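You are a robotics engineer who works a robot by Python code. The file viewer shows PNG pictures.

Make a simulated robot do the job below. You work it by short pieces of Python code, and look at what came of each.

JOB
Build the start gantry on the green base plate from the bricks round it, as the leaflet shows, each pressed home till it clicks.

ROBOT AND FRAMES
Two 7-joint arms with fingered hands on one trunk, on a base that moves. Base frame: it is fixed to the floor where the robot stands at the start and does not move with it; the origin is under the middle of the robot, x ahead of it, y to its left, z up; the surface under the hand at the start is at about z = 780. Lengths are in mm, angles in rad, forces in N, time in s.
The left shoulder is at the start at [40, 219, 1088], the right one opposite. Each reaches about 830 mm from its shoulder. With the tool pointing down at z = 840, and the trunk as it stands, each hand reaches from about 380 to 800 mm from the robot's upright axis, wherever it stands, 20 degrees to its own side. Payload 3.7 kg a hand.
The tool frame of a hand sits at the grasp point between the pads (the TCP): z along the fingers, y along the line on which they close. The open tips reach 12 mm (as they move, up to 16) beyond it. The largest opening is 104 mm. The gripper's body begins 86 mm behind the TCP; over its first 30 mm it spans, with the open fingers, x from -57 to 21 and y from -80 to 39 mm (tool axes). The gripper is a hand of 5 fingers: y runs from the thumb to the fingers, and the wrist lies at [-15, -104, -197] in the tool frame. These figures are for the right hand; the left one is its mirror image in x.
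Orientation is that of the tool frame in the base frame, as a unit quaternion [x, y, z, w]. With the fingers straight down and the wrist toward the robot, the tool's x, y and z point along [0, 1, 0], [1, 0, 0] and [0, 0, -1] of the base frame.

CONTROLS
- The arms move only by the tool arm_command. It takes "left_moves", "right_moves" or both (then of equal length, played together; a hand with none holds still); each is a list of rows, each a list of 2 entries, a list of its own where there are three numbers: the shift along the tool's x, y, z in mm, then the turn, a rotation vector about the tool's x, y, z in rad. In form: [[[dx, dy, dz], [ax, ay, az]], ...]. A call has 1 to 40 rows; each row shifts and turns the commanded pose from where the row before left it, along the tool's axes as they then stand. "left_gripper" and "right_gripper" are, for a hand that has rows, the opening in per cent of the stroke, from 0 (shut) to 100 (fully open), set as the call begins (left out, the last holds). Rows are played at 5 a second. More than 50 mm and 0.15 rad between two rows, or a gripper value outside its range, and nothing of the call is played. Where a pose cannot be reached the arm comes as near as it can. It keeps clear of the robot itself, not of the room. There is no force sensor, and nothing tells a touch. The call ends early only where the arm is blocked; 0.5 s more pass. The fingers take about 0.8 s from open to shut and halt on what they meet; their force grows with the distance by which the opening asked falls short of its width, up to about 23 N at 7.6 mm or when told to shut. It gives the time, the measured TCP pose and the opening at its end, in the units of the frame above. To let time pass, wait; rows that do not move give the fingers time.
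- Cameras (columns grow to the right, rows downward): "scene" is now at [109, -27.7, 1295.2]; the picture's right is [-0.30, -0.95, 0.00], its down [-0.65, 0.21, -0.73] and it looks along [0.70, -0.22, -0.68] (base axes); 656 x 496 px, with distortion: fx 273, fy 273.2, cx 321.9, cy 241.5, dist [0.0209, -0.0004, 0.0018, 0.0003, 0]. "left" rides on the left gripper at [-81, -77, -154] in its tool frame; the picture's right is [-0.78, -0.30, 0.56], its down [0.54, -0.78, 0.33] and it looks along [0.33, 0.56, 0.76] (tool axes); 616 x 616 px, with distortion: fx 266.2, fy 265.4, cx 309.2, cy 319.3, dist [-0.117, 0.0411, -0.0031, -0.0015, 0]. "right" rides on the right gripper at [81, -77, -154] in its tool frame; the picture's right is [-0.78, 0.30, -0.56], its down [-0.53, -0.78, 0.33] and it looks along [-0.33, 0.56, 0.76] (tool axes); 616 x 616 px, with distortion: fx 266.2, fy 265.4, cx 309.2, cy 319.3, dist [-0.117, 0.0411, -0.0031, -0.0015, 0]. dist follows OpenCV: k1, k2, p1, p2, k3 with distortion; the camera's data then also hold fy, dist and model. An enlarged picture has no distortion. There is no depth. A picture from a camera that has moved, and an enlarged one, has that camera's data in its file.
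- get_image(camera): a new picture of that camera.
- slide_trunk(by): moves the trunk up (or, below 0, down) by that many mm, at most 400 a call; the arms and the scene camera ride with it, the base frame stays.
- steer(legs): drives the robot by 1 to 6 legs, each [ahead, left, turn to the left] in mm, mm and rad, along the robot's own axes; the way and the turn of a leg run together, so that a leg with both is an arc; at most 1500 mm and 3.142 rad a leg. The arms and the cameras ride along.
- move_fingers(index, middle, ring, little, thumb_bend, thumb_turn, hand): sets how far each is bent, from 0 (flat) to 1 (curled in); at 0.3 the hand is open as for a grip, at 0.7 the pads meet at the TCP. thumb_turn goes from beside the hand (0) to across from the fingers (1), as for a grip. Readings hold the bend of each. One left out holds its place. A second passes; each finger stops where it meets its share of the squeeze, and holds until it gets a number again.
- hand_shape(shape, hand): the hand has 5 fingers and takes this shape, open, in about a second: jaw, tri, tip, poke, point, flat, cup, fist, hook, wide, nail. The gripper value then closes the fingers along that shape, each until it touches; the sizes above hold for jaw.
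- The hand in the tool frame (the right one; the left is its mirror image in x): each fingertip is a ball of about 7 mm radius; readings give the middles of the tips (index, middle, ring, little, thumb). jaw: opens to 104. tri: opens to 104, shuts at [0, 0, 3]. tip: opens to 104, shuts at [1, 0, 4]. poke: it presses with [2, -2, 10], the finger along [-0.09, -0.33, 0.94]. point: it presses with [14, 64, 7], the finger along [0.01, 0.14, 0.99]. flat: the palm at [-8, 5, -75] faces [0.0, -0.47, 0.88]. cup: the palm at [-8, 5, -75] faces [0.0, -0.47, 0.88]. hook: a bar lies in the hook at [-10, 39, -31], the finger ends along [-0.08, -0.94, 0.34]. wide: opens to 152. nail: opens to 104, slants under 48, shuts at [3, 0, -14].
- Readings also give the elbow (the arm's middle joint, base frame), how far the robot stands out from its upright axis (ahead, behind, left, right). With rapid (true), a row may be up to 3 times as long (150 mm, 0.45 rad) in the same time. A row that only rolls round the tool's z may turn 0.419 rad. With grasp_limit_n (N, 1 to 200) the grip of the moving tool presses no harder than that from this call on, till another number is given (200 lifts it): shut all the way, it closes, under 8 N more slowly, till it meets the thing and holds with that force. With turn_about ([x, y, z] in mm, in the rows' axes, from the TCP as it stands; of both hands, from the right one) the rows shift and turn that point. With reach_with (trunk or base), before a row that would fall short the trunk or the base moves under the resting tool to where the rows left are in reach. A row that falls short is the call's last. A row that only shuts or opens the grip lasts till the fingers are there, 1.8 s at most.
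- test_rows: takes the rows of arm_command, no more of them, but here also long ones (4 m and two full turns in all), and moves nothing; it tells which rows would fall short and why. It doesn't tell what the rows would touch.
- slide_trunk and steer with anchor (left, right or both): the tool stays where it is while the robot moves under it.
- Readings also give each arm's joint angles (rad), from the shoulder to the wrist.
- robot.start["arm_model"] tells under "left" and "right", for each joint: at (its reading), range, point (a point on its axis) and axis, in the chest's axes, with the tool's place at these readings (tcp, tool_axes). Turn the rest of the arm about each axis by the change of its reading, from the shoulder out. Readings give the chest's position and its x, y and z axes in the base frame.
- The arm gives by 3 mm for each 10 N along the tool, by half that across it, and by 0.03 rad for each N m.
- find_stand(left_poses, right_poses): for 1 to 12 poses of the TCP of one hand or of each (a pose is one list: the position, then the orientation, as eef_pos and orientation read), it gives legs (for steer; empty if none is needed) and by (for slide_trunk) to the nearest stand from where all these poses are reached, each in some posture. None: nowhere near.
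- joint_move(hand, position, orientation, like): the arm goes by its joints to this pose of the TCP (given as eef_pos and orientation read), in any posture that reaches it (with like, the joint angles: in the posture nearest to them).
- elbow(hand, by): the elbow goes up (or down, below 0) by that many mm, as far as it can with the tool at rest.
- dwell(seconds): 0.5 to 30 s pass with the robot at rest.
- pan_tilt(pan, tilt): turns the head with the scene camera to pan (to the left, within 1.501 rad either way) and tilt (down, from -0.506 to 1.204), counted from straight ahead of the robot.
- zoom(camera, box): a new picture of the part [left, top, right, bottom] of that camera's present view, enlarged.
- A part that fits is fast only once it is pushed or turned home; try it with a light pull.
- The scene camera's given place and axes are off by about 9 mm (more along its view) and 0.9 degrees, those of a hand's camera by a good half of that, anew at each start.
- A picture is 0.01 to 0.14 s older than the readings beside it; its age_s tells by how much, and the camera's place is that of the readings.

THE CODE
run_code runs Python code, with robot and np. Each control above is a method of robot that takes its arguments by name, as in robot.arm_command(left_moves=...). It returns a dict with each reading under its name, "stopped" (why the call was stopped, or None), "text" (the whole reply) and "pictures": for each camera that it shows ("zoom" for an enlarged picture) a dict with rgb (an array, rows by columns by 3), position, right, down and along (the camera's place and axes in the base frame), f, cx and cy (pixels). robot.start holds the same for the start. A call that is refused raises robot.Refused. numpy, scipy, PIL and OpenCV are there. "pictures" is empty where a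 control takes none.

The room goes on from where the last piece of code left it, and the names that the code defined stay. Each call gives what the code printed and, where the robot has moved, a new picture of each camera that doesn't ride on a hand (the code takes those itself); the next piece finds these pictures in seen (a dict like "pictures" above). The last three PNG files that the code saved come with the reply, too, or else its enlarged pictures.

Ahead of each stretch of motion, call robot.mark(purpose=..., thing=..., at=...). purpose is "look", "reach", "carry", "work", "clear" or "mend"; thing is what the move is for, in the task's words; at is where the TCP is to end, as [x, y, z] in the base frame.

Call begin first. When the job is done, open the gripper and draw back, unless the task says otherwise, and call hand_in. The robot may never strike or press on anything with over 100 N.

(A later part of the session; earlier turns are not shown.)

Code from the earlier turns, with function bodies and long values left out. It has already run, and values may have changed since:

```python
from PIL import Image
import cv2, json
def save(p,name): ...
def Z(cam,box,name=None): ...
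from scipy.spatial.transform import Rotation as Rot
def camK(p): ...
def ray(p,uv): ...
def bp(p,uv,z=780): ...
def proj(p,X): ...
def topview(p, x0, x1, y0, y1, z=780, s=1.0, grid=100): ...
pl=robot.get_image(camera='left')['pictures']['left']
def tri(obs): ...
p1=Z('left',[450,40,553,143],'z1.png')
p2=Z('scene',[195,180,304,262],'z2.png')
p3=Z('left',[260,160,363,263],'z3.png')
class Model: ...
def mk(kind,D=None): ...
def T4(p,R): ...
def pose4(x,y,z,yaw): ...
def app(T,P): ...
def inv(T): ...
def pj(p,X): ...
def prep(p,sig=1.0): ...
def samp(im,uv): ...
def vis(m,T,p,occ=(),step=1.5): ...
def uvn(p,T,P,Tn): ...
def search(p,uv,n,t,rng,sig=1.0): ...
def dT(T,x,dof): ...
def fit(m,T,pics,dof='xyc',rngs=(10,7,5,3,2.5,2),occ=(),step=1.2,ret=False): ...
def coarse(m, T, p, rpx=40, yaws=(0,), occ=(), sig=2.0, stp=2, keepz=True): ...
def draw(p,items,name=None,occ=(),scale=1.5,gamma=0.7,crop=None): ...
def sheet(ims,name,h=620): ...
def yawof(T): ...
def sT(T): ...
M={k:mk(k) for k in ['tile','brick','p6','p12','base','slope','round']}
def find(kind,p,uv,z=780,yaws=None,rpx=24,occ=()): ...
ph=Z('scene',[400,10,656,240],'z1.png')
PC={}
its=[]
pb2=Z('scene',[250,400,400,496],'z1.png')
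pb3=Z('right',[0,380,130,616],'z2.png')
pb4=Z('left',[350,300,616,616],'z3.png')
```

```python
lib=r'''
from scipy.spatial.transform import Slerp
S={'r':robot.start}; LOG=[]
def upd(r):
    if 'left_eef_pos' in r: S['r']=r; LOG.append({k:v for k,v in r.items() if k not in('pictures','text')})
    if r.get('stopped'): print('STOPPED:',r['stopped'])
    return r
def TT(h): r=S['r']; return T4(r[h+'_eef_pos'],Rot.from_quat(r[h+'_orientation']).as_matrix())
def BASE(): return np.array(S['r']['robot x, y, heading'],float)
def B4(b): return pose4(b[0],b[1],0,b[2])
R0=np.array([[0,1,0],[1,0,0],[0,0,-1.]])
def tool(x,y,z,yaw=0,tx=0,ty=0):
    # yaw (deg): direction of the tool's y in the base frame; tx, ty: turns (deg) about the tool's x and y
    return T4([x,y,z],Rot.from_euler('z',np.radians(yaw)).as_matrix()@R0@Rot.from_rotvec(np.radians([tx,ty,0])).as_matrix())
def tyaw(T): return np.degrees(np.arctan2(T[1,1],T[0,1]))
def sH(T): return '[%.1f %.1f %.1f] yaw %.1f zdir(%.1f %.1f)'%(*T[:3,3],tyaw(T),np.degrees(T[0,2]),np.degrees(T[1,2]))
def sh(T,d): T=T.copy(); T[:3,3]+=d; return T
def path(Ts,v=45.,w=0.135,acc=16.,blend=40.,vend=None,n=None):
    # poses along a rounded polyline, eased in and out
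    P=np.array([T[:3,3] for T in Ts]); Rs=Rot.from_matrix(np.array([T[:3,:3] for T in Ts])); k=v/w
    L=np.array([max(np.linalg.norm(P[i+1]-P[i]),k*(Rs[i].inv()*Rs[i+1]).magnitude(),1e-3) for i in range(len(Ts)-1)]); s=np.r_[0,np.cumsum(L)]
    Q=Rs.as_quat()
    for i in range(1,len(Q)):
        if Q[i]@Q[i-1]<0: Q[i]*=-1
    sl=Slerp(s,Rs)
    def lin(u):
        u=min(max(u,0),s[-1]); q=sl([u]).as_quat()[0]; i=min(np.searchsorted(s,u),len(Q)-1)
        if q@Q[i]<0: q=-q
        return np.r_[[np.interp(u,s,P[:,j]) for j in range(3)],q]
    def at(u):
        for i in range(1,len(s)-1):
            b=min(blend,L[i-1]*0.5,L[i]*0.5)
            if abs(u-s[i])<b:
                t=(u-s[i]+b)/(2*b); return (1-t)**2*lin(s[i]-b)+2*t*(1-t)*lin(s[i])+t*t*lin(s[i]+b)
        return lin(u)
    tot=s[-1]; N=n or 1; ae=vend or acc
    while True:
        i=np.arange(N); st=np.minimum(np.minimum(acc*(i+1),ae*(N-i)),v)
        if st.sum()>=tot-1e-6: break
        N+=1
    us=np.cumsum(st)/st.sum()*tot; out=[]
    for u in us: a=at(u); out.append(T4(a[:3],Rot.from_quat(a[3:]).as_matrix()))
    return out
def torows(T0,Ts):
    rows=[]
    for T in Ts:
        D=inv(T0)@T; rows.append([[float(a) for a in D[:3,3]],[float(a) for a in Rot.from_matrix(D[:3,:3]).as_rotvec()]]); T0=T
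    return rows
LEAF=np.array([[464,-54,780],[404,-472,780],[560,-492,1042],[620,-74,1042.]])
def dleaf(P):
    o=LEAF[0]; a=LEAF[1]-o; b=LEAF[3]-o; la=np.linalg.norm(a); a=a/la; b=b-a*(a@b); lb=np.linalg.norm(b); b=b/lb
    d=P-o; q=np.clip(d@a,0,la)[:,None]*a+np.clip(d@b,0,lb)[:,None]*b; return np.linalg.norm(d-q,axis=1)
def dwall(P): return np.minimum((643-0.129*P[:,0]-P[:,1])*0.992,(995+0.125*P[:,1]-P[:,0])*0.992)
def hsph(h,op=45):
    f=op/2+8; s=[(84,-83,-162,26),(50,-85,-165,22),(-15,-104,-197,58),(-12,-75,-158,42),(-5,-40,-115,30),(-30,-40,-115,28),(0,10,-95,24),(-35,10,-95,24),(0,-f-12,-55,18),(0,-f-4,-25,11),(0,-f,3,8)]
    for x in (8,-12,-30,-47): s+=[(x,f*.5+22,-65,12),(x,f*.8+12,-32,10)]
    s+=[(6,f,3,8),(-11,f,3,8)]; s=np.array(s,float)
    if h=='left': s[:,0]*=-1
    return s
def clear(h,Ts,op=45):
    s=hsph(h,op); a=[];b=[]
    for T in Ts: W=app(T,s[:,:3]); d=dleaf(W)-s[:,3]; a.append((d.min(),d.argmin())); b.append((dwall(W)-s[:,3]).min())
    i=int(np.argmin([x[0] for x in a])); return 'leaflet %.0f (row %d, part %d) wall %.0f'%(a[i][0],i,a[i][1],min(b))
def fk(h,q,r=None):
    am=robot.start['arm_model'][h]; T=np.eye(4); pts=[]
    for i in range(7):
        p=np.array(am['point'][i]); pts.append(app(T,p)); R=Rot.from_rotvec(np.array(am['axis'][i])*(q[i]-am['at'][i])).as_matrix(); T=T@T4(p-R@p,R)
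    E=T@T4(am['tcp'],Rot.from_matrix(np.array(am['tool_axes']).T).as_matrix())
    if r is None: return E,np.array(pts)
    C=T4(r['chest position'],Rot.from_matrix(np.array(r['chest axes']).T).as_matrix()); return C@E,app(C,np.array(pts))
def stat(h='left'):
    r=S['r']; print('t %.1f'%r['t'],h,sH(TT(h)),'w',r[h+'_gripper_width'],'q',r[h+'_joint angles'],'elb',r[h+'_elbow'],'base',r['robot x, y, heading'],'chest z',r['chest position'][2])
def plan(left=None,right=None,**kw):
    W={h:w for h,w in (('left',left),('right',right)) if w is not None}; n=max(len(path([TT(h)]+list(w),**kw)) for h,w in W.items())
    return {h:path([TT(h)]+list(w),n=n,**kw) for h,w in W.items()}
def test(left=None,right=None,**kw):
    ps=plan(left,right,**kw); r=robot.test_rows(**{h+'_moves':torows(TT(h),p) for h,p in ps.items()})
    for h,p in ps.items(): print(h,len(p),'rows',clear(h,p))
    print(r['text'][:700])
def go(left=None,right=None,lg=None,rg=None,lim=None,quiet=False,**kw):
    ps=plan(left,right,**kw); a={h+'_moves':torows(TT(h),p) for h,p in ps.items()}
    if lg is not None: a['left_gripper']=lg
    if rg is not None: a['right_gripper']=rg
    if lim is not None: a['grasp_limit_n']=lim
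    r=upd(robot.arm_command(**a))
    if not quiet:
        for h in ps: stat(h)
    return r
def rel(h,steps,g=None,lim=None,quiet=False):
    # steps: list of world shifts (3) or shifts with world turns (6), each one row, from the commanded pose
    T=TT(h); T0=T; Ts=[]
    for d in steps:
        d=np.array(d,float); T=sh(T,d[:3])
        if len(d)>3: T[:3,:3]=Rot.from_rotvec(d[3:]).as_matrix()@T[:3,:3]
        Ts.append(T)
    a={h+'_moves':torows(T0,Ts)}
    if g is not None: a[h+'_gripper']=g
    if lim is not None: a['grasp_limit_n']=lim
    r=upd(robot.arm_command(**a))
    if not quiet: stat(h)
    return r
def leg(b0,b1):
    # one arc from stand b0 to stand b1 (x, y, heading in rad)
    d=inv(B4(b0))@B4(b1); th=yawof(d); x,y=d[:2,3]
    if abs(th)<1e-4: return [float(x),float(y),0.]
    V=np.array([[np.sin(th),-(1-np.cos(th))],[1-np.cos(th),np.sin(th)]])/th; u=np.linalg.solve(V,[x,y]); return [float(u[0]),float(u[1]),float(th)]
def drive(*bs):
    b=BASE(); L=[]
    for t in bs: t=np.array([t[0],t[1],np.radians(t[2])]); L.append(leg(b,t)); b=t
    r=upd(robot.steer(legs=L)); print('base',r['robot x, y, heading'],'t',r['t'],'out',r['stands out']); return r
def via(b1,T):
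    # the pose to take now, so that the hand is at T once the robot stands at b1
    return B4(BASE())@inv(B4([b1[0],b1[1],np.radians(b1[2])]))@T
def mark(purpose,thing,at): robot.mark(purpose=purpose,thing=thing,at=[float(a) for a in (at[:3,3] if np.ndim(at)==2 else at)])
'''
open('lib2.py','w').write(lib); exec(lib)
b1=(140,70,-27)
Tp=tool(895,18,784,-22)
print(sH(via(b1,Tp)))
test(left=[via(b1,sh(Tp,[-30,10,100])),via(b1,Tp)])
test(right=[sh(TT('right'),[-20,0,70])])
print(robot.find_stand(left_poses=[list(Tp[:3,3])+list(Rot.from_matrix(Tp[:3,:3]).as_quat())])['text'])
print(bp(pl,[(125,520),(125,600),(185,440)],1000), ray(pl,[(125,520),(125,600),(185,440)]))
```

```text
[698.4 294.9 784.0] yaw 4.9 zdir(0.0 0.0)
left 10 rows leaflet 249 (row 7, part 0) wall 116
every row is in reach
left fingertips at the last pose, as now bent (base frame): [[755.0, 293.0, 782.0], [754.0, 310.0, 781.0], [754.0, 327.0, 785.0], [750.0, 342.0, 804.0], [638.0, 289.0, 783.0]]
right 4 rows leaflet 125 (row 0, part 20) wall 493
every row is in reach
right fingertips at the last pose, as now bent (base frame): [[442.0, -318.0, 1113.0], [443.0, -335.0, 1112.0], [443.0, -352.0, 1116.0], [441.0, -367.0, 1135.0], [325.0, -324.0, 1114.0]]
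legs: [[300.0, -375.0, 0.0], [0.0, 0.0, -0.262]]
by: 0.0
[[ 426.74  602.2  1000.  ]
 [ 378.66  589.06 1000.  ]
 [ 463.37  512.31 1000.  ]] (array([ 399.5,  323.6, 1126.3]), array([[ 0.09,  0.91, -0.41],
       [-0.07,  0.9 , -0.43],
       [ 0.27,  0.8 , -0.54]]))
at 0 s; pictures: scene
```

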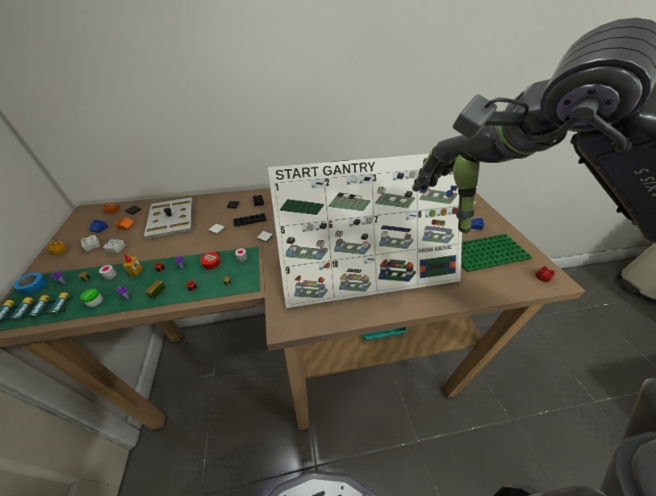

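```python
lib=r'''
CAL={c:np.eye(4) for c in ('scene','left','right')}; OBS=[]; TZ=[780.]; EPOCH={}
def camT(p): K,d,R,c=camK(p); return T4(c,Rot.from_matrix(R).as_matrix())
def setcam(p,T): p=dict(p); p['position']=T[:3,3].copy(); p['right'],p['down'],p['along']=T[:3,0].copy(),T[:3,1].copy(),T[:3,2].copy(); return p
def cal(p,cam): p=dict(p); p['raw']=camT(p); p['cam']=cam; p['stop']=len(LOG); return setcam(p,p['raw']@CAL[cam])
def recal(p): return setcam(p,p['raw']@CAL[p['cam']])
FULL={}
def full(cam):
    k=(cam,len(LOG))
    if k not in FULL:
        for kk in [kk for kk in FULL if kk[0]==cam]: del FULL[kk]
        FULL[k]=cal(robot.get_image(camera=cam)['pictures'][cam],cam)
    return recal(FULL[k])
def ZZ(cam,box): return cal(Z(cam,box),cam)
def look(cam,X,mm=45,minw=None):
    # enlarged picture round the points X, with a margin of mm
    p=full(cam); X=np.array(X,float).reshape(-1,3); h,w=p['rgb'].shape[:2]
    Y=np.vstack([X+mm*d for d in (p['right'],-p['right'],p['down'],-p['down'])])
    if ((Y-p['position'])@p['along']).min()<10: return None
    uv=pj(p,Y); lo=uv.min(0); hi=uv.max(0); c=(lo+hi)/2
    if not(0<c[0]<w and 0<c[1]<h): return None
    s=max(hi[0]-lo[0],(hi[1]-lo[1])*w/h,minw or w/6.); s=min(s,w); sz=np.array([s,s*h/w]); lo=np.clip(c-sz/2,0,np.array([w,h])-sz)
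    return ZZ(cam,[*np.ceil(lo),*np.floor(lo+sz)])
def measure(m,T,p,occ=()):
    # 6-DoF sighting: pose in the camera, with its information matrix (shifts in world axes, turns *50)
    T,q,obs,sd=fit(m,T,[p],'xyzabc',rngs=(3,2,2),occ=occ,ret=True); _,P,n,tq,W=obs[0]
    f=lambda x:((pj(p,app(dT(T,x,'xyzabc'),P))-tq)*n).sum(1)
    r=f(np.zeros(6)); J=np.array([(f(1e-3*e)-r)/1e-3 for e in np.eye(6)]).T; w=W/(1+(r/0.7)**2)
    C=np.linalg.inv((J*w[:,None]).T@J+1e-4*np.eye(6))*1.5**2
    v=T[:3,3]-p['position']; C[:3,:3]+=np.outer(v,v)*(0.004*(0.4 if m.kind in('base','p12') else 1))**2+0.03**2*np.eye(3); C[3:,3:]+=(0.001*50)**2*np.eye(3)
    Rc=camT(p)[:3,:3]; B=np.kron(np.eye(2),Rc.T); C=B@C@B.T
    return dict(Tc=inv(camT(p))@T,L=np.linalg.cholesky(np.linalg.inv(C)).T,q=q,T=T,raw=p['raw'],cam=p['cam'],stop=p['stop'])
def see(cam,nm,rpx=None,yaws=(0,),occ=(),store=True,minq=0.45,p=None,mm=None):
    k,T=PC[nm]; m=M[k]; ext={'base':(96,48),'p12':(96,16),'p6':(48,16)}.get(k,(8,8))
    if p is None: p=look(cam,app(T,[[a*ext[0],b*ext[1],m.h/2] for a in(-1,1) for b in(-1,1)]),mm or 28)
    if p is None: return None
    if rpx is None: rpx=int(min(90,p['f']*8/np.linalg.norm(T[:3,3]-p['position'])))
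    T1,s=coarse(m,T,p,rpx,np.radians(yaws),occ)
    if T1 is None: return None
    T1,q=fit(m,T1,[p],occ=occ,rngs=(7,5,3)); T1,q=fit(m,T1,[p],'xyzc',occ=occ,rngs=(5,3,2.5)); o=measure(m,T1,p,occ); o['nm']=nm; o['p']=p; o['T4']=T1
    if store and o['q']>minq: OBS.append({k:v for k,v in o.items() if k!='p'})
    return o
def x2T(x): return T4(x[:3],Rot.from_rotvec(np.array(x[3:])/500.).as_matrix())
CX={c:np.zeros(6) for c in CAL}
def ba(verbose=True):
    from scipy.sparse import lil_matrix
    names=sorted({o['nm'] for o in OBS}); stops=sorted({(o['cam'],o['stop']) for o in OBS}); cams=list(CAL)
    io={n:19+3*i for i,n in enumerate(names)}; n0=19+3*len(names); ist={s:n0+6*i for i,s in enumerate(stops)}; N=n0+6*len(stops)
    x=np.zeros(N); x[18]=TZ[0]
    for i,c in enumerate(cams): x[6*i:6*i+6]=CX[c]
    for n in names: T=PC[n][1]; x[io[n]:io[n]+3]=[T[0,3],T[1,3],yawof(T)*50]
    pm=np.zeros(N); pm[18]=780; pm[19:n0]=x[19:n0]; ps=np.full(N,300.); ps[18]=3
    for i,c in enumerate(cams): k=1 if c=='scene' else .6; ps[6*i:6*i+6]=np.array([5,5,7,4.5,4.5,4.5])*k
    ps[n0:]=np.tile([.9,.9,.9,.7,.7,.7],len(stops))
    def r1(o,v):
        Tc=o['raw']@x2T(v[10:16])@x2T(v[:6]); To=inv(Tc)@pose4(v[7],v[8],v[6],v[9]/50)
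        return o['L']@np.r_[To[:3,3]-o['Tc'][:3,3],50*Rot.from_matrix(To[:3,:3]@o['Tc'][:3,:3].T).as_rotvec()]
    idx=[np.r_[6*cams.index(o['cam'])+np.arange(6),18,io[o['nm']]+np.arange(3),ist[(o['cam'],o['stop'])]+np.arange(6)] for o in OBS]
    Js=[None]*len(OBS)
    for it in range(7):
        H=np.diag(1/ps**2); g=(x-pm)/ps**2; ch=[]
        for j,(o,ix) in enumerate(zip(OBS,idx)):
            v=x[ix]; r=r1(o,v)
            if it in (0,2): Js[j]=np.array([(r1(o,v+1e-3*e)-r)/1e-3 for e in np.eye(16)]).T
            J=Js[j]; w=1/(1+(r@r)/25) if it>0 else 1.; ch.append(np.sqrt(r@r/6)); H[np.ix_(ix,ix)]+=w*J.T@J; g[ix]+=w*J.T@r
        x-=np.linalg.solve(H,g)
    sd=np.sqrt(np.diag(np.linalg.inv(H))); TZ[0]=x[18]
    for i,c in enumerate(cams): CX[c]=x[6*i:6*i+6].copy(); CAL[c]=x2T(CX[c])
    for n in names: v=x[io[n]:io[n]+3]; PC[n]=(PC[n][0],pose4(v[0],v[1],x[18],v[2]/50))
    for o,c in zip(OBS,ch): o['chi']=c
    if verbose:
        for i,c in enumerate(cams): print(c,CX[c],'+-',sd[6*i:6*i+6])
        print('table %.2f +- %.2f'%(x[18],sd[18]),'n',len(OBS),'median chi %.2f'%np.median(ch),'bad',[(o['nm'],o['cam'],o['stop'],round(c,1)) for o,c in zip(OBS,ch) if c>3])
        print('stop noise rms',np.sqrt((x[n0:].reshape(-1,6)**2).mean(0)))
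def ov(o,scale=1.0,occ=()): return draw(o['p'],[(M[PC[o['nm']][0]],o['T'])],scale=scale,occ=occ)
'''
open('lib3.py','w').write(lib); exec(lib)
pp=Z('scene',[450,200,570,290]); T,q=find('base',pp,pj(pp,[[461,-600,786]])[0],yaws=np.radians(np.arange(86,96,1)),rpx=20); print(sT(T),q); PC['base']=('base',T)
T,q=find('round',pp,pj(pp,[[355,-665,790]])[0],rpx=50); print(sT(T),q); PC['red']=('round',T)
ims=[]
for nm in PC:
    for cam in ('left','scene','right'):
        if cam=='right' and nm not in('red','base'): continue
        if cam=='left' and nm in('red','base','wtileB'): continue
        o=see(cam,nm,rpx=70 if nm!='base' else 24,mm=40)
        if o: print(nm,cam,sT(o['T']),'%.2f'%o['q']); ims.append(cv2.resize(ov(o),(260,220)))
while len(ims)%6: ims.append(ims[0]*0)
Image.fromarray(np.vstack([np.hstack(ims[i:i+6]) for i in range(0,len(ims),6)])).save('o1.png')
ba()
for nm in PC: print(nm,sT(PC[nm][1]))
```

```text
[463.18 -595.55 780.00] yaw 87.10 tilt(0.00 0.00) 0.37411597945733266
[355.16 -660.53 780.00] yaw 23.11 tilt(0.00 0.00) 0.5326045920108012
wbrickA left [785.93 330.70 780.12] yaw 63.35 tilt(-0.55 -0.06) 0.86
wbrickA scene [789.52 342.56 768.23] yaw 63.35 tilt(-0.96 -0.93) 0.91
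wbrickB left [818.28 393.98 780.19] yaw 19.95 tilt(-0.35 -0.02) 0.90
wbrickB scene [819.79 404.48 770.36] yaw 19.86 tilt(-0.62 -0.78) 0.87
blueA left [895.04 395.59 778.60] yaw 144.53 tilt(0.43 -0.75) 0.77
blueA scene [902.24 409.74 765.95] yaw 144.46 tilt(0.45 -1.48) 0.81
orangeA left [887.01 322.58 778.19] yaw -114.61 tilt(0.05 1.10) 0.94
orangeA scene [892.23 336.10 765.90] yaw -115.05 tilt(-0.16 0.97) 0.94
orangeB left [986.84 378.81 778.40] yaw -14.07 tilt(-0.74 0.18) 0.92
orangeB scene [994.16 392.71 766.24] yaw -13.06 tilt(-1.07 -0.55) 0.92
yellow left [826.75 472.81 775.79] yaw 84.60 tilt(-0.35 -0.61) 0.88
yellow scene [838.36 491.86 760.28] yaw 84.30 tilt(-1.06 -1.31) 0.85
btileB left [966.60 316.96 776.28] yaw 43.47 tilt(0.16 0.19) 0.99
btileB scene [972.79 331.60 764.08] yaw 43.57 tilt(-0.34 -0.40) 0.97
wtileA left [787.04 70.30 781.70] yaw 44.88 tilt(0.06 0.23) 0.94
wtileA scene [787.14 80.81 769.89] yaw 44.72 tilt(-0.37 -0.00) 0.94
btileA left [899.74 15.02 780.58] yaw 68.09 tilt(0.18 0.30) 0.71
btileA scene [911.41 26.88 761.32] yaw 68.03 tilt(-0.31 -0.68) 0.98
p6 left [801.07 -26.74 782.38] yaw 90.83 tilt(0.18 0.49) 0.92
p6 scene [800.44 -16.51 769.95] yaw 91.16 tilt(-0.66 -0.37) 0.80
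wtileB scene [711.22 -48.35 769.63] yaw 46.05 tilt(-0.43 -0.36) 0.92
bbrickA left [891.20 -68.63 779.59] yaw -0.09 tilt(-0.04 0.25) 0.88
bbrickA scene [898.61 -56.09 762.59] yaw -0.36 tilt(-2.26 -0.05) 0.88
base scene [472.47 -611.15 766.70] yaw 87.02 tilt(-0.17 -0.24) 0.84
base right [473.82 -614.39 775.11] yaw 86.61 tilt(-0.36 -0.30) 0.32
red scene [367.79 -692.50 755.05] yaw 23.81 tilt(-0.47 0.58) 0.86
red right [363.54 -687.67 767.95] yaw 23.16 tilt(-0.34 0.32) 0.89
scene [ 3.75 -9.57 -5.95 -1.74  2.01 -1.14] +- [2.58 2.2  2.59 0.81 1.44 1.37]
left [-0.96  3.36  5.19  1.32 -1.49  2.47] +- [2.21 2.44 2.51 1.18 0.92 1.44]
right [ 3.29 -0.17 -4.68 -1.05 -0.39 -1.81] +- [2.37 2.56 3.03 1.97 1.88 2.15]
table 775.63 +- 2.00 n 26 median chi 1.06 bad []
stop noise rms [0.19 0.25 0.19 0.07 0.07 0.12]
wbrickA [787.63 334.98 775.63] yaw 63.05 tilt(0.00 0.00)
wbrickB [820.72 398.33 775.63] yaw 19.64 tilt(0.00 0.00)
blueA [896.04 399.17 775.63] yaw 143.60 tilt(0.00 0.00)
orangeA [886.39 326.83 775.63] yaw -114.46 tilt(0.00 -0.00)
orangeB [986.93 382.26 775.63] yaw -13.80 tilt(0.00 -0.00)
yellow [824.71 475.46 775.63] yaw 84.06 tilt(0.00 0.00)
btileB [963.00 320.61 775.63] yaw 43.22 tilt(0.00 0.00)
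wtileA [788.21 74.02 775.63] yaw 44.61 tilt(0.00 0.00)
btileA [899.41 19.03 775.63] yaw 67.85 tilt(0.00 0.00)
p6 [802.05 -23.57 775.63] yaw 90.78 tilt(0.00 0.00)
wtileB [712.60 -55.41 775.63] yaw 45.87 tilt(0.00 0.00)
bbrickA [888.35 -62.92 775.63] yaw -0.43 tilt(0.00 -0.00)
base [471.94 -620.62 775.63] yaw 86.92 tilt(0.00 0.00)
red [361.27 -688.32 775.63] yaw 23.38 tilt(0.00 0.00)
at 0 s; pictures: o1.png
```

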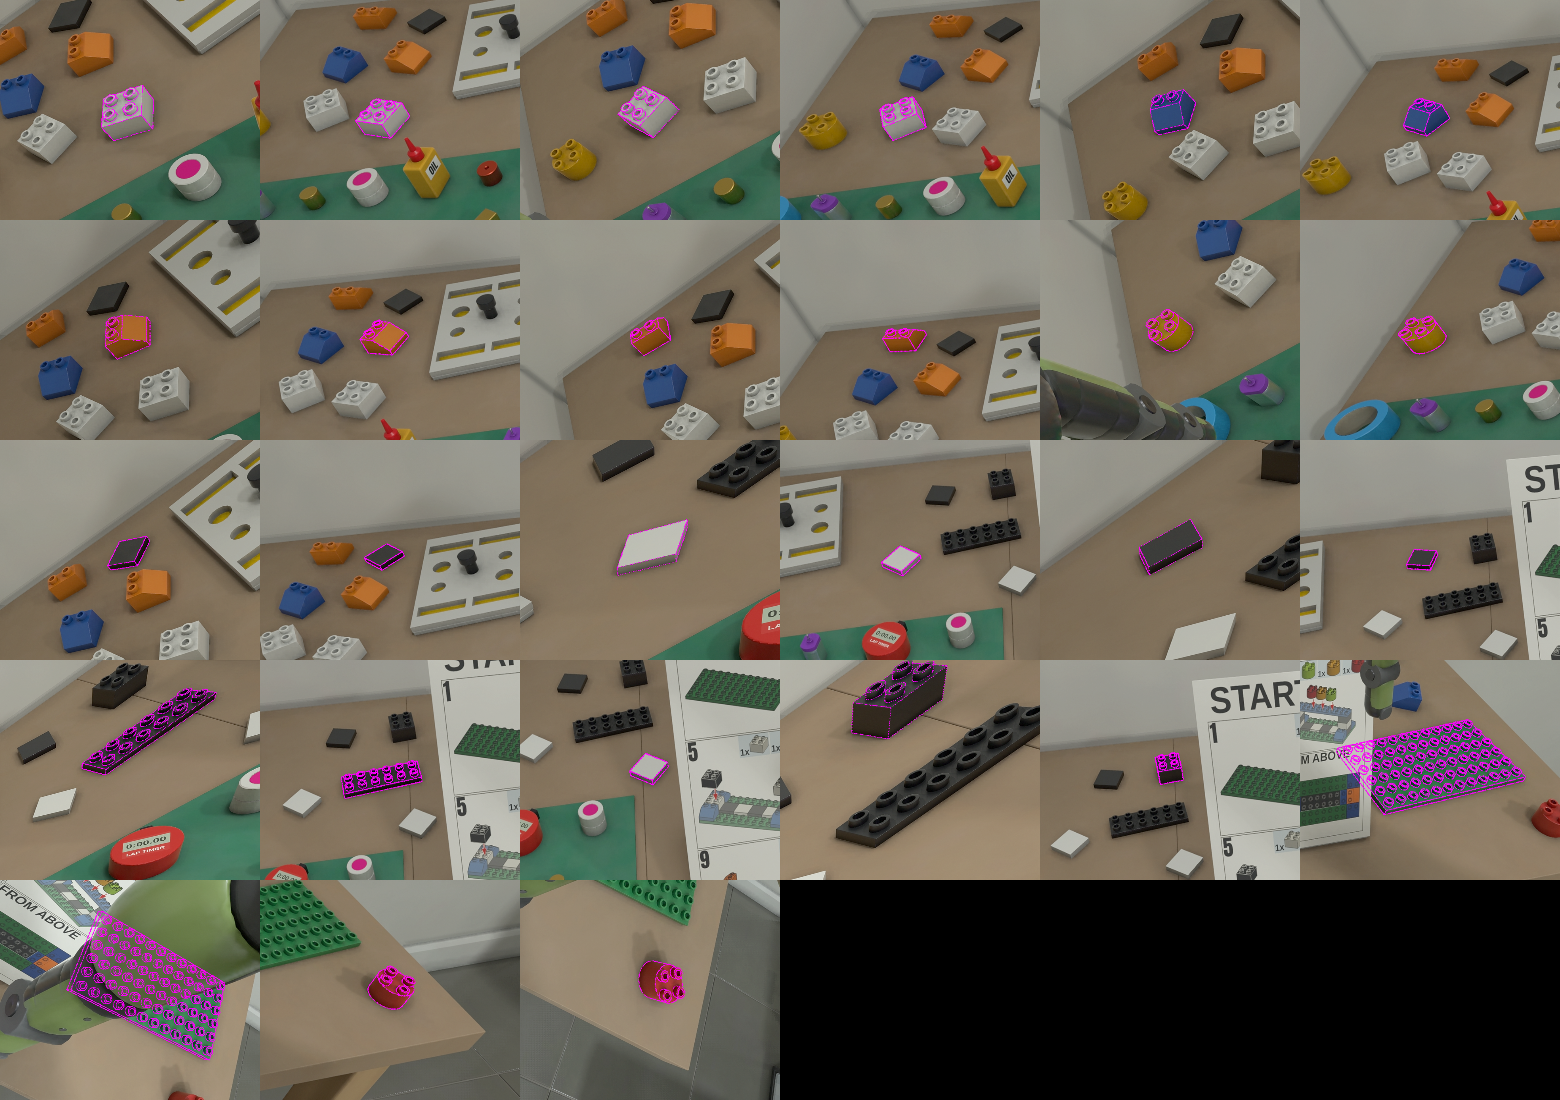

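```python
sc=full('scene'); rc=full('right')
START={c:full(c) for c in CAL}
print('TL',tri([(sc,(267.5,167)),(rc,(165,28))]),'BL',tri([(sc,(287,307)),(rc,(58,268))]), bp(sc,[(287,307),(461,282)],TZ[0]+1))
pzz=ZZ('scene',[360,210,470,293]); print('BR',bp(pzz,[(599,428)],TZ[0]+1))
b1=(140,70,-27)
Tp=tool(899,19,784,-22)
Tpre=via(b1,sh(Tp,[-30,10,120]))
mark('reach','black tile',Tp)
upd(robot.hand_shape(shape='tri',hand='left')); print(S['r']['left_fingertips'],S['r']['left_bend'])
go(left=[Tpre],right=[sh(TT('right'),[-20,0,70])],lg=46)
print(S['r']['left_fingertips'],S['r']['left_bend'],S['r']['stands out'], sH(Tpre))
save(full('left'),'l.png')
```

```text
TL (array([ 608.95,  -80.7 , 1049.22]), [3.6, 3.6]) BL (array([457.55, -62.55, 793.24]), [4.07, 4.07]) [[ 464.41  -65.51  776.63]
 [ 406.92 -486.06  776.63]]
BR [[ 408.94 -486.2   776.63]]
[[-8.2, 58.1, 2.6], [9.0, 58.3, 3.3], [25.6, -8.1, -50.0], [36.9, -10.2, -55.2], [0.4, -58.9, 2.7]] [0.31, 0.3, 0.92, 0.92, 0.3, 0.97]
t 3.6 left [669.4 293.5 905.4] yaw 4.8 zdir(-0.0 0.3) w 47.5 q [1.164, 0.545, -0.677, 1.183, 0.688, -1.403, 0.384] elb [300.6, 373.0, 994.4] base [1.8, -0.8, -0.001] chest z 1087.8
t 3.6 right [384.6 -324.3 1115.6] yaw 0.0 zdir(-0.2 0.0) w 103.5 q [1.599, 1.21, -0.702, 2.059, -1.628, 1.915, -2.393] elb [162.6, -510.3, 1104.9] base [1.8, -0.8, -0.001] chest z 1087.8
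[[-9.5, 30.6, 4.4], [8.3, 31.0, 4.8], [24.7, -7.1, -54.9], [36.7, -9.1, -62.0], [-0.4, -31.4, 3.8]] [0.51, 0.52, 0.95, 0.96, 0.53, 1.0] [735.0, 386.0, 448.0, 588.0] [670.3 293.0 904.0] yaw 4.9 zdir(0.0 0.0)
at 4 s; pictures: scene, l.png
```

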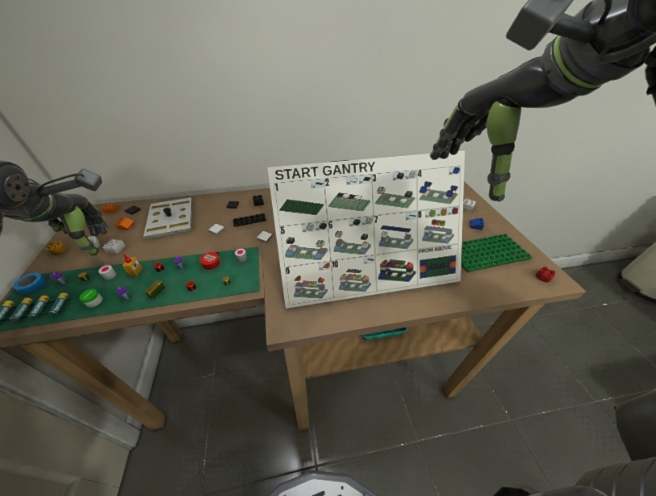

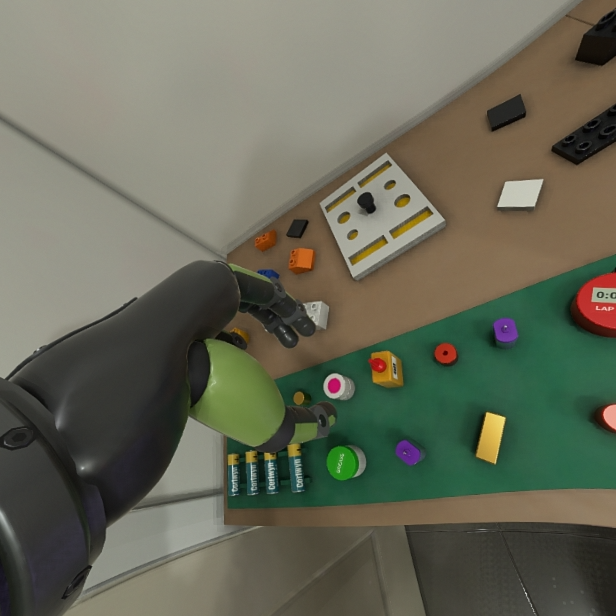

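```python
pa=ZZ('scene',[400,145,509,227]); save(pa,'z1.png')
def survey(cam,names,**kw):
    ims=[]
    for nm in names:
        try: o=see(cam,nm,**kw)
        except Exception as e: print(nm,'err',e); continue
        if o: print(nm,cam,sT(o['T']),'%.2f'%o['q']); ims.append(cv2.resize(ov(o),(260,240)))
    return ims
def grid(ims,name,n=6):
    ims=list(ims)
    while len(ims)%n: ims.append(ims[0]*0)
    Image.fromarray(np.vstack([np.hstack(ims[i:i+n]) for i in range(0,len(ims),n)])).save(name)
ims=survey('left',['orangeA','orangeB','btileB','btileA','wtileA','p6'])+survey('right',['red'])+survey('scene',['base'])
grid(ims,'o1.png',4); ba()
save(full('right'),'r.png')
```

```text
orangeA left [885.07 326.95 777.74] yaw -114.75 tilt(0.33 0.73) 0.84
orangeB left [987.09 382.83 777.11] yaw -13.54 tilt(-0.68 -0.18) 0.98
btileB left [963.71 321.23 776.27] yaw 43.43 tilt(0.18 -0.36) 0.98
btileA left [898.39 18.69 777.69] yaw 67.66 tilt(0.31 0.24) 0.95
wtileA left [785.64 74.91 779.60] yaw 44.61 tilt(0.13 -0.14) 0.83
red right [361.31 -687.05 773.83] yaw 23.28 tilt(-0.31 0.66) 0.89
base scene [470.08 -617.49 778.10] yaw 86.94 tilt(0.10 -0.04) 0.83
scene [ 3.48 -8.38 -5.58 -1.16  2.3  -0.83] +- [2.47 2.09 2.49 0.6  1.18 1.12]
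left [ 0.07  3.54  6.17  1.58 -2.07  2.42] +- [2.1  2.28 2.35 0.97 0.74 1.18]
right [ 4.09 -0.37 -5.91 -1.43 -1.08 -1.55] +- [2.31 2.43 2.81 1.75 1.67 2.04]
table 776.03 +- 1.96 n 33 median chi 1.00 bad []
stop noise rms [0.57 0.33 0.68 0.15 0.24 0.15]
at 4 s; pictures: z1.png, o1.png, r.png
```

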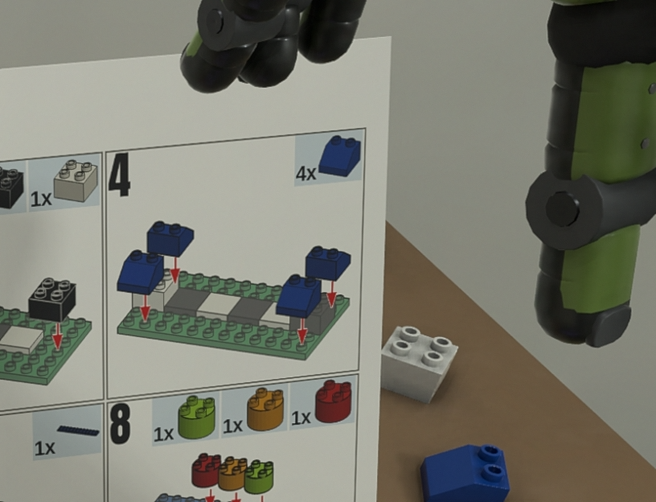

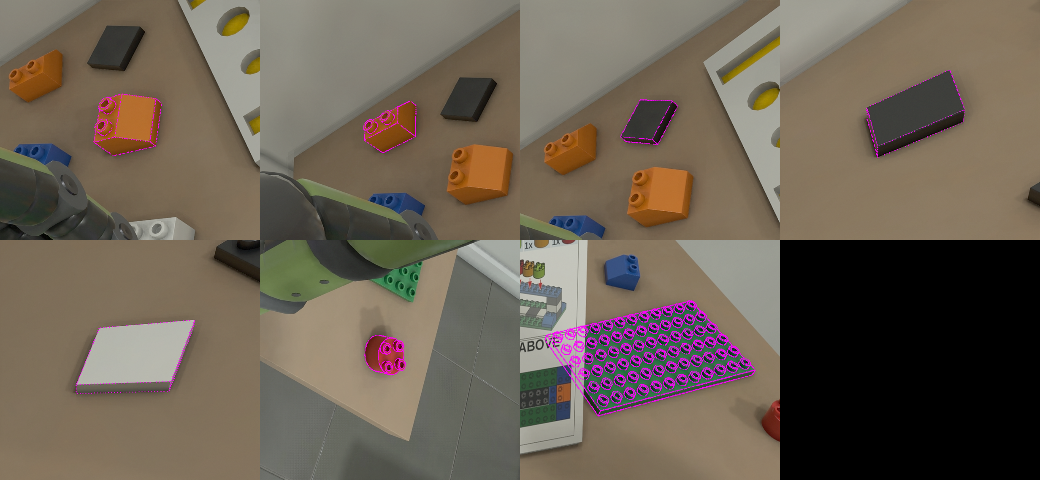

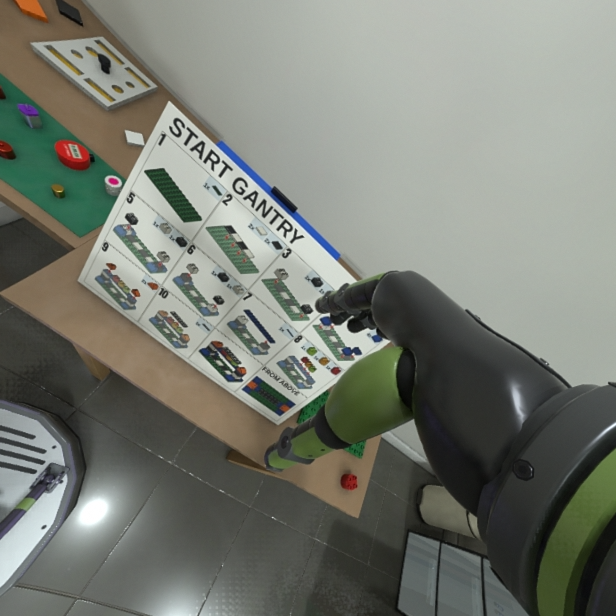

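```python
pR1=full('right')
drive(b1); stat('left'); stat('right')
ims=survey('left',['btileA','bbrickA','p6','wtileB'])+survey('scene',['btileA','bbrickA','p6','wtileB','wtileA','wbrickA','orangeA'])
grid(ims,'o1.png',6); ba(); print(sT(PC['btileA'][1]))
save(full('left'),'l.png'); save(full('right'),'r.png')
```

```text
base [139.8, 71.2, -0.472] t 6.0 out [734.0, 386.0, 448.0, 588.0]
t 6.0 left [867.2 29.7 906.4] yaw -22.0 zdir(0.1 0.3) w 47.5 q [1.164, 0.546, -0.677, 1.187, 0.688, -1.405, 0.384] elb [575.3, 264.9, 990.5] base [139.8, 71.2, -0.472] chest z 1086.8
t 6.0 right [333.4 -391.0 1116.5] yaw -26.9 zdir(-0.1 0.1) w 103.5 q [1.599, 1.21, -0.702, 2.059, -1.628, 1.915, -2.393] elb [53.2, -457.6, 1106.5] base [139.8, 71.2, -0.472] chest z 1086.8
btileA left [896.80 24.62 779.38] yaw 68.08 tilt(0.49 -1.26) 0.99
bbrickA left [885.46 -57.00 779.83] yaw -0.23 tilt(-0.27 -0.57) 0.83
p6 left [798.96 -17.89 781.24] yaw 90.96 tilt(1.36 -0.04) 0.76
btileA scene [905.03 21.32 771.55] yaw 67.83 tilt(-0.27 -0.32) 0.98
bbrickA scene [893.50 -61.09 772.08] yaw -0.33 tilt(-1.27 -0.03) 0.85
p6 scene [797.68 -21.24 779.46] yaw 91.03 tilt(-0.39 -0.09) 0.83
wtileB scene [709.44 -52.82 778.55] yaw 45.91 tilt(-0.18 -0.03) 0.86
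wtileA scene [787.10 76.25 776.55] yaw 44.53 tilt(-0.44 0.01) 0.93
scene [-0.68 -9.88 -3.5  -1.17  2.28 -1.29] +- [1.63 1.78 1.93 0.5  1.02 0.97]
left [-1.84  2.4  10.32  2.25 -1.94  1.51] +- [1.67 1.95 1.95 0.87 0.67 1.03]
right [ 3.18 -3.22 -5.08 -0.11 -1.71 -2.14] +- [2.11 2.19 2.55 1.63 1.65 1.96]
table 775.93 +- 1.94 n 41 median chi 0.94 bad []
stop noise rms [0.8  0.52 0.87 0.4  0.35 0.29]
[902.16 22.51 775.93] yaw 67.84 tilt(0.00 0.00)
at 6 s; pictures: scene, o1.png, l.png, r.png
```

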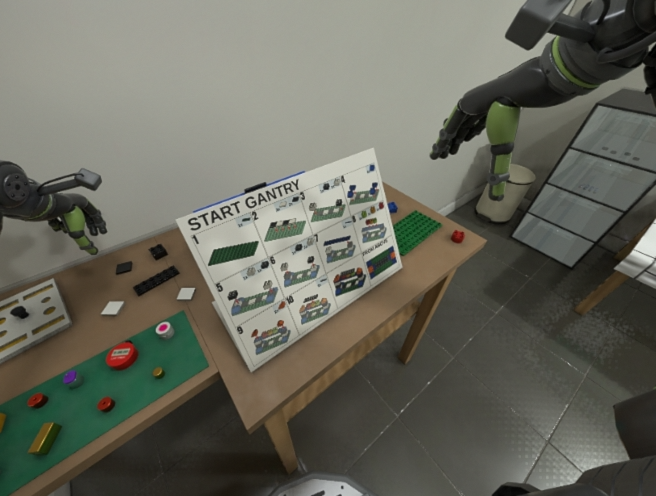

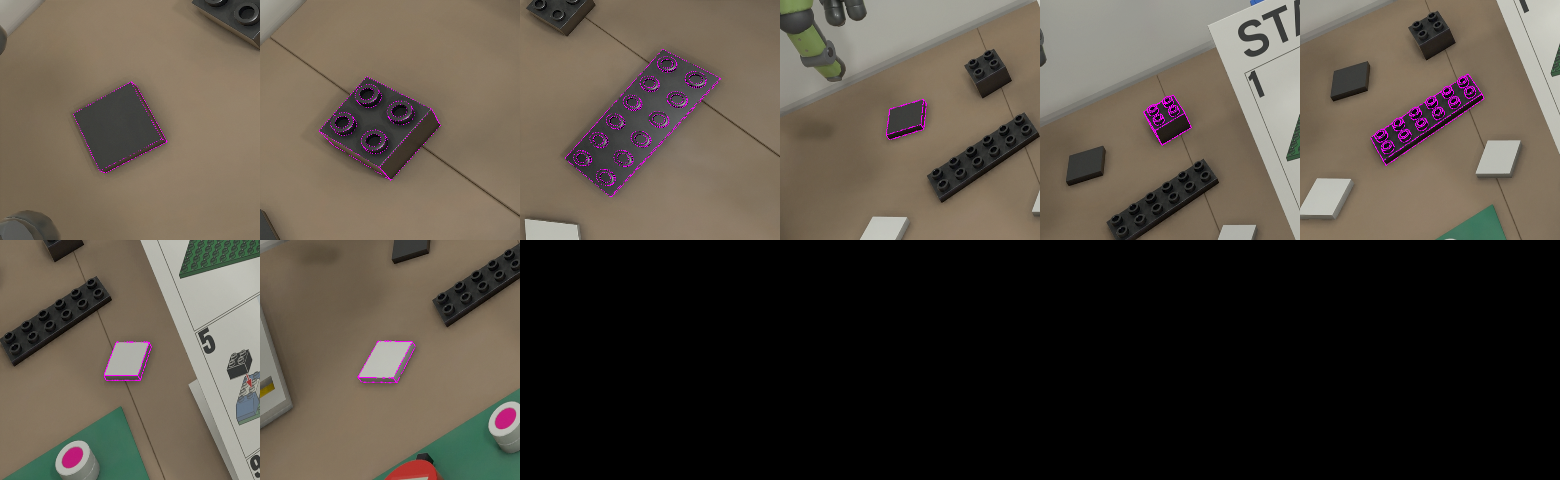

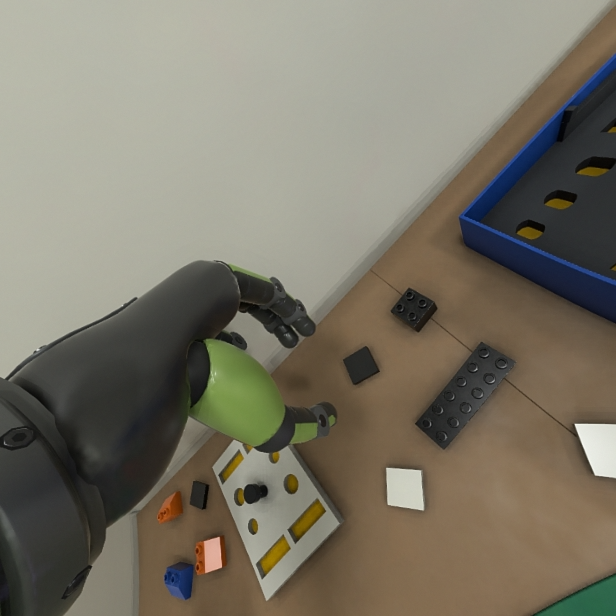

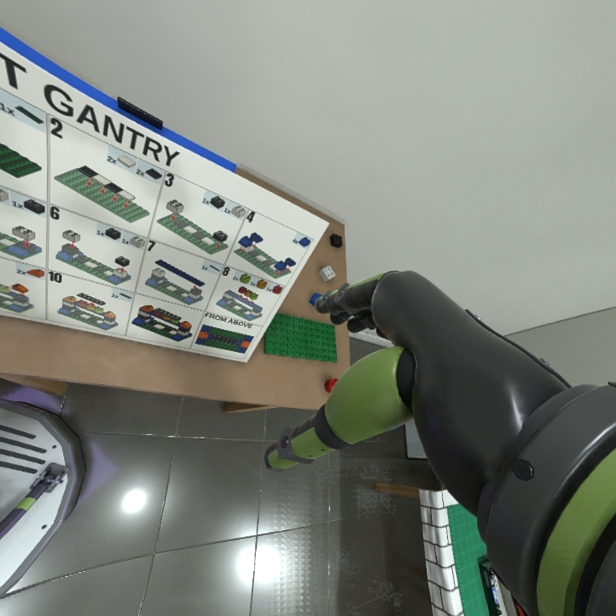

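```python
def tips(h='left'): return np.array(S['r'][h+'_fingertips'],float)
def drawtips(p,im,h='left',scale=1.5,r=7,T=None):
    W=app(TT(h) if T is None else T,tips(h))
    for w in W[[0,1,4]]:
        v=w-p['position']; v/=np.linalg.norm(v); a=np.cross(v,[0,0,1]); a/=np.linalg.norm(a); b=np.cross(v,a); t=np.linspace(0,2*np.pi,40)
        for u in (pj(p,w+r*(np.outer(np.cos(t),a)+np.outer(np.sin(t),b)))+.5)*scale: cv2.circle(im,(int(u[0]),int(u[1])),1,(255,0,0),-1)
    return im
p=look('left',TT('left')[:3,3],45); im=drawtips(p,draw(p,[(M['tile'],PC['btileA'][1])]))
ps=look('scene',TT('left')[:3,3],60); im2=drawtips(ps,draw(ps,[]))
sheet([im,im2],'o1.png',800)
print(tips()); print(inv(TT('left'))@p['raw'])
sc=full('scene')
print('floor',bp(sc,[(513,237),(571,268),(578,303),(587,312),(480,215),(500,225)],0)); print('other table',bp(sc,[(615,270),(640,283),(656,222)],780))
print('case',bp(full('left'),[(465,246),(616,322)],776))
print('TL',tri([(START['scene'],(267.5,167)),(sc,(176.5,218.5))]),'TR',tri([(recal(pa),(391,37)),(sc,(374,148.5))]),'BL',tri([(recal(START['scene']),(287,307)),(sc,(253,370))]),'BR',tri([(recal(pzz),(599,428)),(sc,(402,268))]))
```

```text
[[ -9.5  30.6   4.4]
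 [  8.3  31.    4.8]
 [ 24.7  -7.1 -54.9]
 [ 36.7  -9.1 -62. ]
 [ -0.4 -31.4   3.8]]
[[  -0.78    0.54    0.33  -80.37]
 [  -0.3    -0.78    0.56  -78.32]
 [   0.56    0.33    0.76 -153.26]
 [   0.      0.      0.      1.  ]]
floor [[  302.01 -1987.07     0.  ]
 [  -50.07 -1936.07     0.  ]
 [ -140.81 -1659.34     0.  ]
 [ -187.28 -1625.49     0.  ]
 [  568.94 -2075.83     0.  ]
 [  415.73 -2059.84     0.  ]]
other table [[   39.61  -852.48   780.  ]
 [   -7.31  -843.01   780.  ]
 [   -9.86 -1174.7    780.  ]]
case [[ 893.31 -146.92  776.  ]
 [ 756.75 -132.33  776.  ]]
TL (array([ 625.73,  -82.56, 1036.35]), [0.04, 0.04]) TR (array([ 555.04, -491.73, 1045.1 ]), [0.76, 0.76]) BL (array([461.  , -62.56, 786.58]), [0.86, 0.86]) BR (array([ 412.39, -482.43,  775.5 ]), [0.77, 0.77])
at 6 s; pictures: o1.png
```

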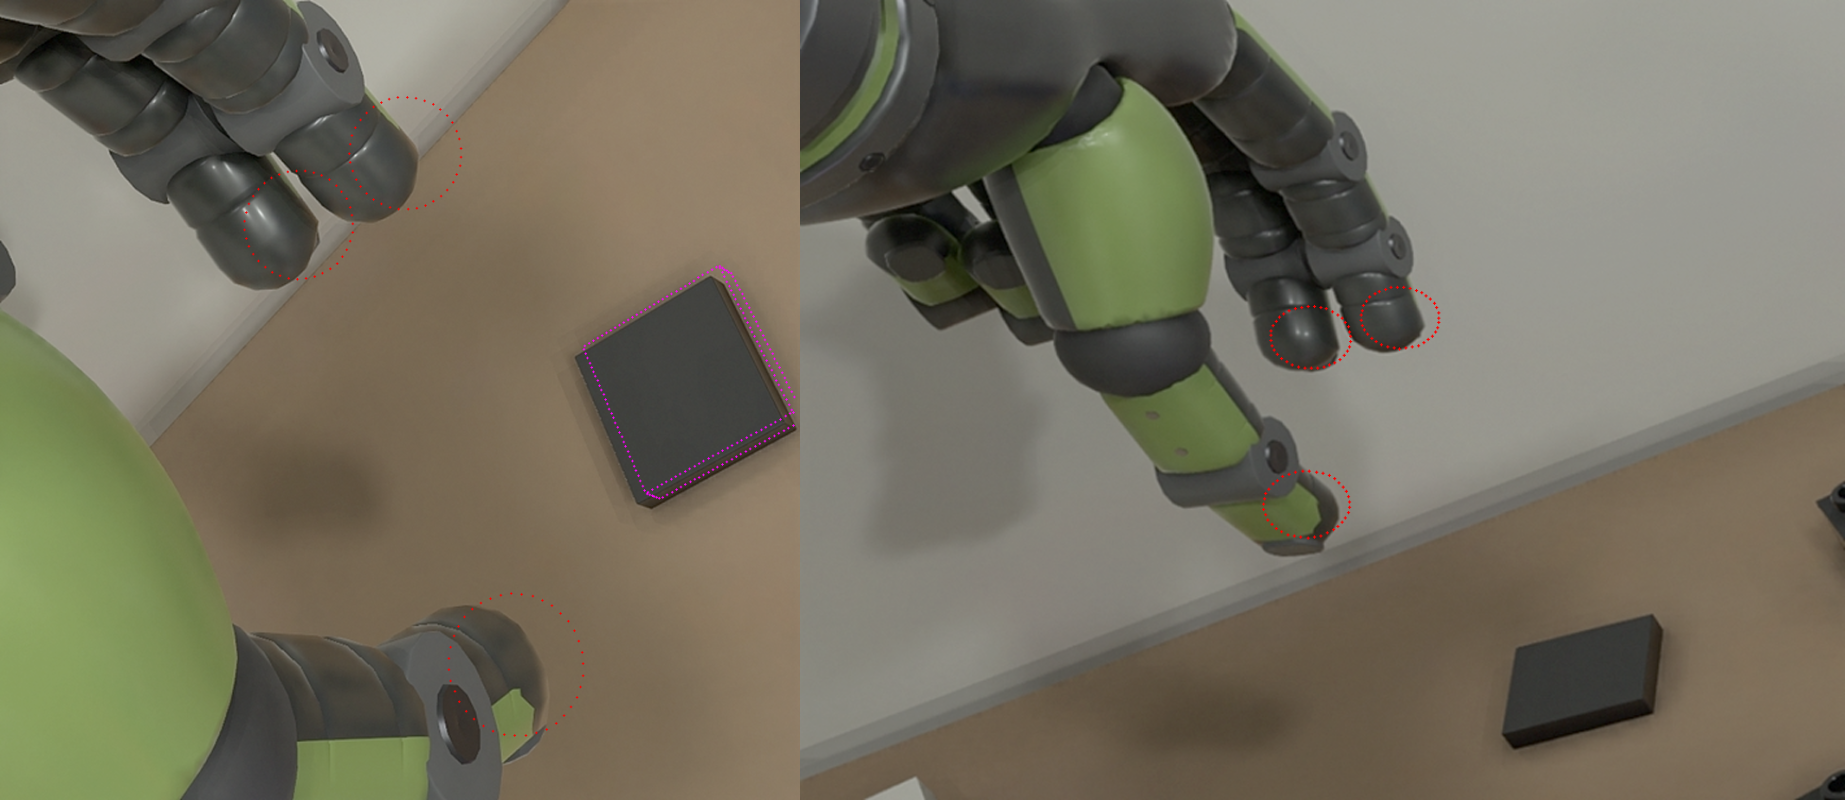

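```python
lib=r'''
PTS=[]; KS={}
def addpt(p,X,uv,sd):
    # a known world point X seen at uv in picture p; sd in mm across the ray
    c,v=ray(p,[uv]); PTS.append(dict(cam=p['cam'],Xc=app(inv(p['raw']),X),d=camT(p)[:3,:3].T@v[0],sd=sd))
def ba(verbose=True):
    names=sorted({o['nm'] for o in OBS}); stops=sorted({(o['cam'],o['stop']) for o in OBS}); cams=list(CAL); kinds=list(M)
    k0=19; o0=k0+len(kinds); io={n:o0+3*i for i,n in enumerate(names)}; n0=o0+3*len(names); ist={s:n0+6*i for i,s in enumerate(stops)}; N=n0+6*len(stops)
    x=np.zeros(N); x[18]=TZ[0]
    for i,c in enumerate(cams): x[6*i:6*i+6]=CX[c]
    for n in names: T=PC0.get(n,PC[n])[1]; x[io[n]:io[n]+3]=[T[0,3],T[1,3],yawof(T)*50]
    pm=np.zeros(N); pm[18]=TZP[0]; pm[o0:n0]=x[o0:n0]; ps=np.full(N,300.); ps[18]=TZP[1]; ps[k0:o0]=[3 if k in('base','p6','p12') else 6 for k in kinds]
    for i,c in enumerate(cams): k=1 if c=='scene' else .6; ps[6*i:6*i+6]=np.array([5,5,7,4.5,4.5,4.5])*k
    ps[n0:]=np.tile([.9,.9,.9,.7,.7,.7],len(stops))
    def r1(o,v):
        Tc=o['raw']@x2T(v[10:16])@x2T(v[:6]); To=inv(Tc)@pose4(v[7],v[8],v[6],v[9]/50)
        return o['L']@np.r_[To[:3,3]/(1+v[16]/1000)-o['Tc'][:3,3],50*Rot.from_matrix(To[:3,:3]@o['Tc'][:3,:3].T).as_rotvec()]
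    def r2(o,v):
        X=app(inv(x2T(v)),o['Xc']); return (X-o['d']*(X@o['d']))/o['sd']
    idx=[np.r_[6*cams.index(o['cam'])+np.arange(6),18,io[o['nm']]+np.arange(3),ist[(o['cam'],o['stop'])]+np.arange(6),k0+kinds.index(PC[o['nm']][0])] for o in OBS]
    Js=[None]*len(OBS)
    for it in range(7):
        H=np.diag(1/ps**2); g=(x-pm)/ps**2; ch=[]
        for j,(o,ix) in enumerate(zip(OBS,idx)):
            v=x[ix]; r=r1(o,v)
            if it in (0,2): Js[j]=np.array([(r1(o,v+1e-3*e)-r)/1e-3 for e in np.eye(17)]).T
            J=Js[j]; w=1/(1+(r@r)/25) if it>0 else 1.; ch.append(np.sqrt(r@r/6)); H[np.ix_(ix,ix)]+=w*J.T@J; g[ix]+=w*J.T@r
        for o in PTS:
            ix=6*cams.index(o['cam'])+np.arange(6); v=x[ix]; r=r2(o,v); J=np.array([(r2(o,v+1e-3*e)-r)/1e-3 for e in np.eye(6)]).T; H[np.ix_(ix,ix)]+=J.T@J; g[ix]+=J.T@r; o['r']=r*o['sd']
        x-=np.linalg.solve(H,g)
    sd=np.sqrt(np.diag(np.linalg.inv(H))); TZ[0]=x[18]
    for i,c in enumerate(cams): CX[c]=x[6*i:6*i+6].copy(); CAL[c]=x2T(CX[c])
    for n in names:
        v=x[io[n]:io[n]+3]; val=(PC[n][0],pose4(v[0],v[1],x[18],v[2]/50))
        if n in PC0: PC0[n]=val
        else: PC[n]=val
    for i,k in enumerate(kinds): KS[k]=1+x[k0+i]/1000
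    for o,c in zip(OBS,ch): o['chi']=c
    if verbose:
        for i,c in enumerate(cams): print(c,CX[c],'+-',sd[6*i:6*i+6])
        print('table %.2f +- %.2f'%(x[18],sd[18]),'n',len(OBS),'median chi %.2f'%np.median(ch),'bad',[(o['nm'],o['cam'],o['stop'],round(c,1)) for o,c in zip(OBS,ch) if c>3])
        print('stop noise rms',np.sqrt((x[n0:].reshape(-1,6)**2).mean(0)),'scale',dict(zip(kinds,np.round(x[k0:o0],1))))
'''
open('lib4.py','w').write(lib); exec(lib); PC0={}; TZP=[780,5]
MOUNT={h:T4([sg*81,-77,-154],(inv(TT(h))@full(h)['raw'])[:3,:3]) for h,sg in (('left',-1),('right',1))}
tn=np.array([[-8.7,31,4.5],[8.7,31,4.5],[0,-31,3.8]]); k=616/800
for X,uv in zip(tn,[(366,170),(267,237),(483,670)]): addpt(p,app(p['raw']@inv(MOUNT['left']),X),np.array(uv)*k,0.8)
k=ps['rgb'].shape[0]/800
for X,uv in zip(tn[:2],[(1387-800,319),(1300-800,339)]): addpt(ps,app(TT('left'),X),np.array(uv)*k,1.8)
ba(); print([o['r'] for o in PTS]); print(sT(PC['btileA'][1]))
z1=ZZ('scene',[500,150,656,330]); z2=ZZ('right',[350,400,566,616]); sheet([z1['rgb'],z2['rgb']],'z1.png')
print(z1['rgb'].shape,z2['rgb'].shape)
```

```text
scene [-0.26 -9.53 -2.31 -1.06  2.83 -1.25] +- [1.32 1.09 1.46 0.48 0.76 0.73]
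left [ 1.57  2.38  9.33  2.46 -1.36  1.5 ] +- [0.48 0.52 1.61 0.69 0.61 0.78]
right [ 4.04  0.08 -0.21 -0.66 -1.61 -1.83] +- [2.03 2.11 2.57 1.6  1.61 1.91]
table 776.64 +- 1.48 n 41 median chi 0.91 bad []
stop noise rms [0.66 0.36 0.54 0.36 0.34 0.32] scale {'tile': np.float64(-7.1), 'brick': np.float64(-7.1), 'p6': np.float64(-0.0), 'p12': np.float64(0.0), 'base': np.float64(0.2), 'slope': np.float64(-10.0), 'round': np.float64(-14.6)}
[array([ 0.86, -0.38,  0.02]), array([0.32, 0.11, 0.02]), array([-0.44,  0.38, -0.1 ]), array([-0.2 , -0.64, -0.18]), array([-0.46, -0.88, -0.4 ])]
[898.66 20.30 776.64] yaw 67.81 tilt(0.00 0.00)
(502, 656, 3) (616, 616, 3)
at 6 s; pictures: z1.png
```

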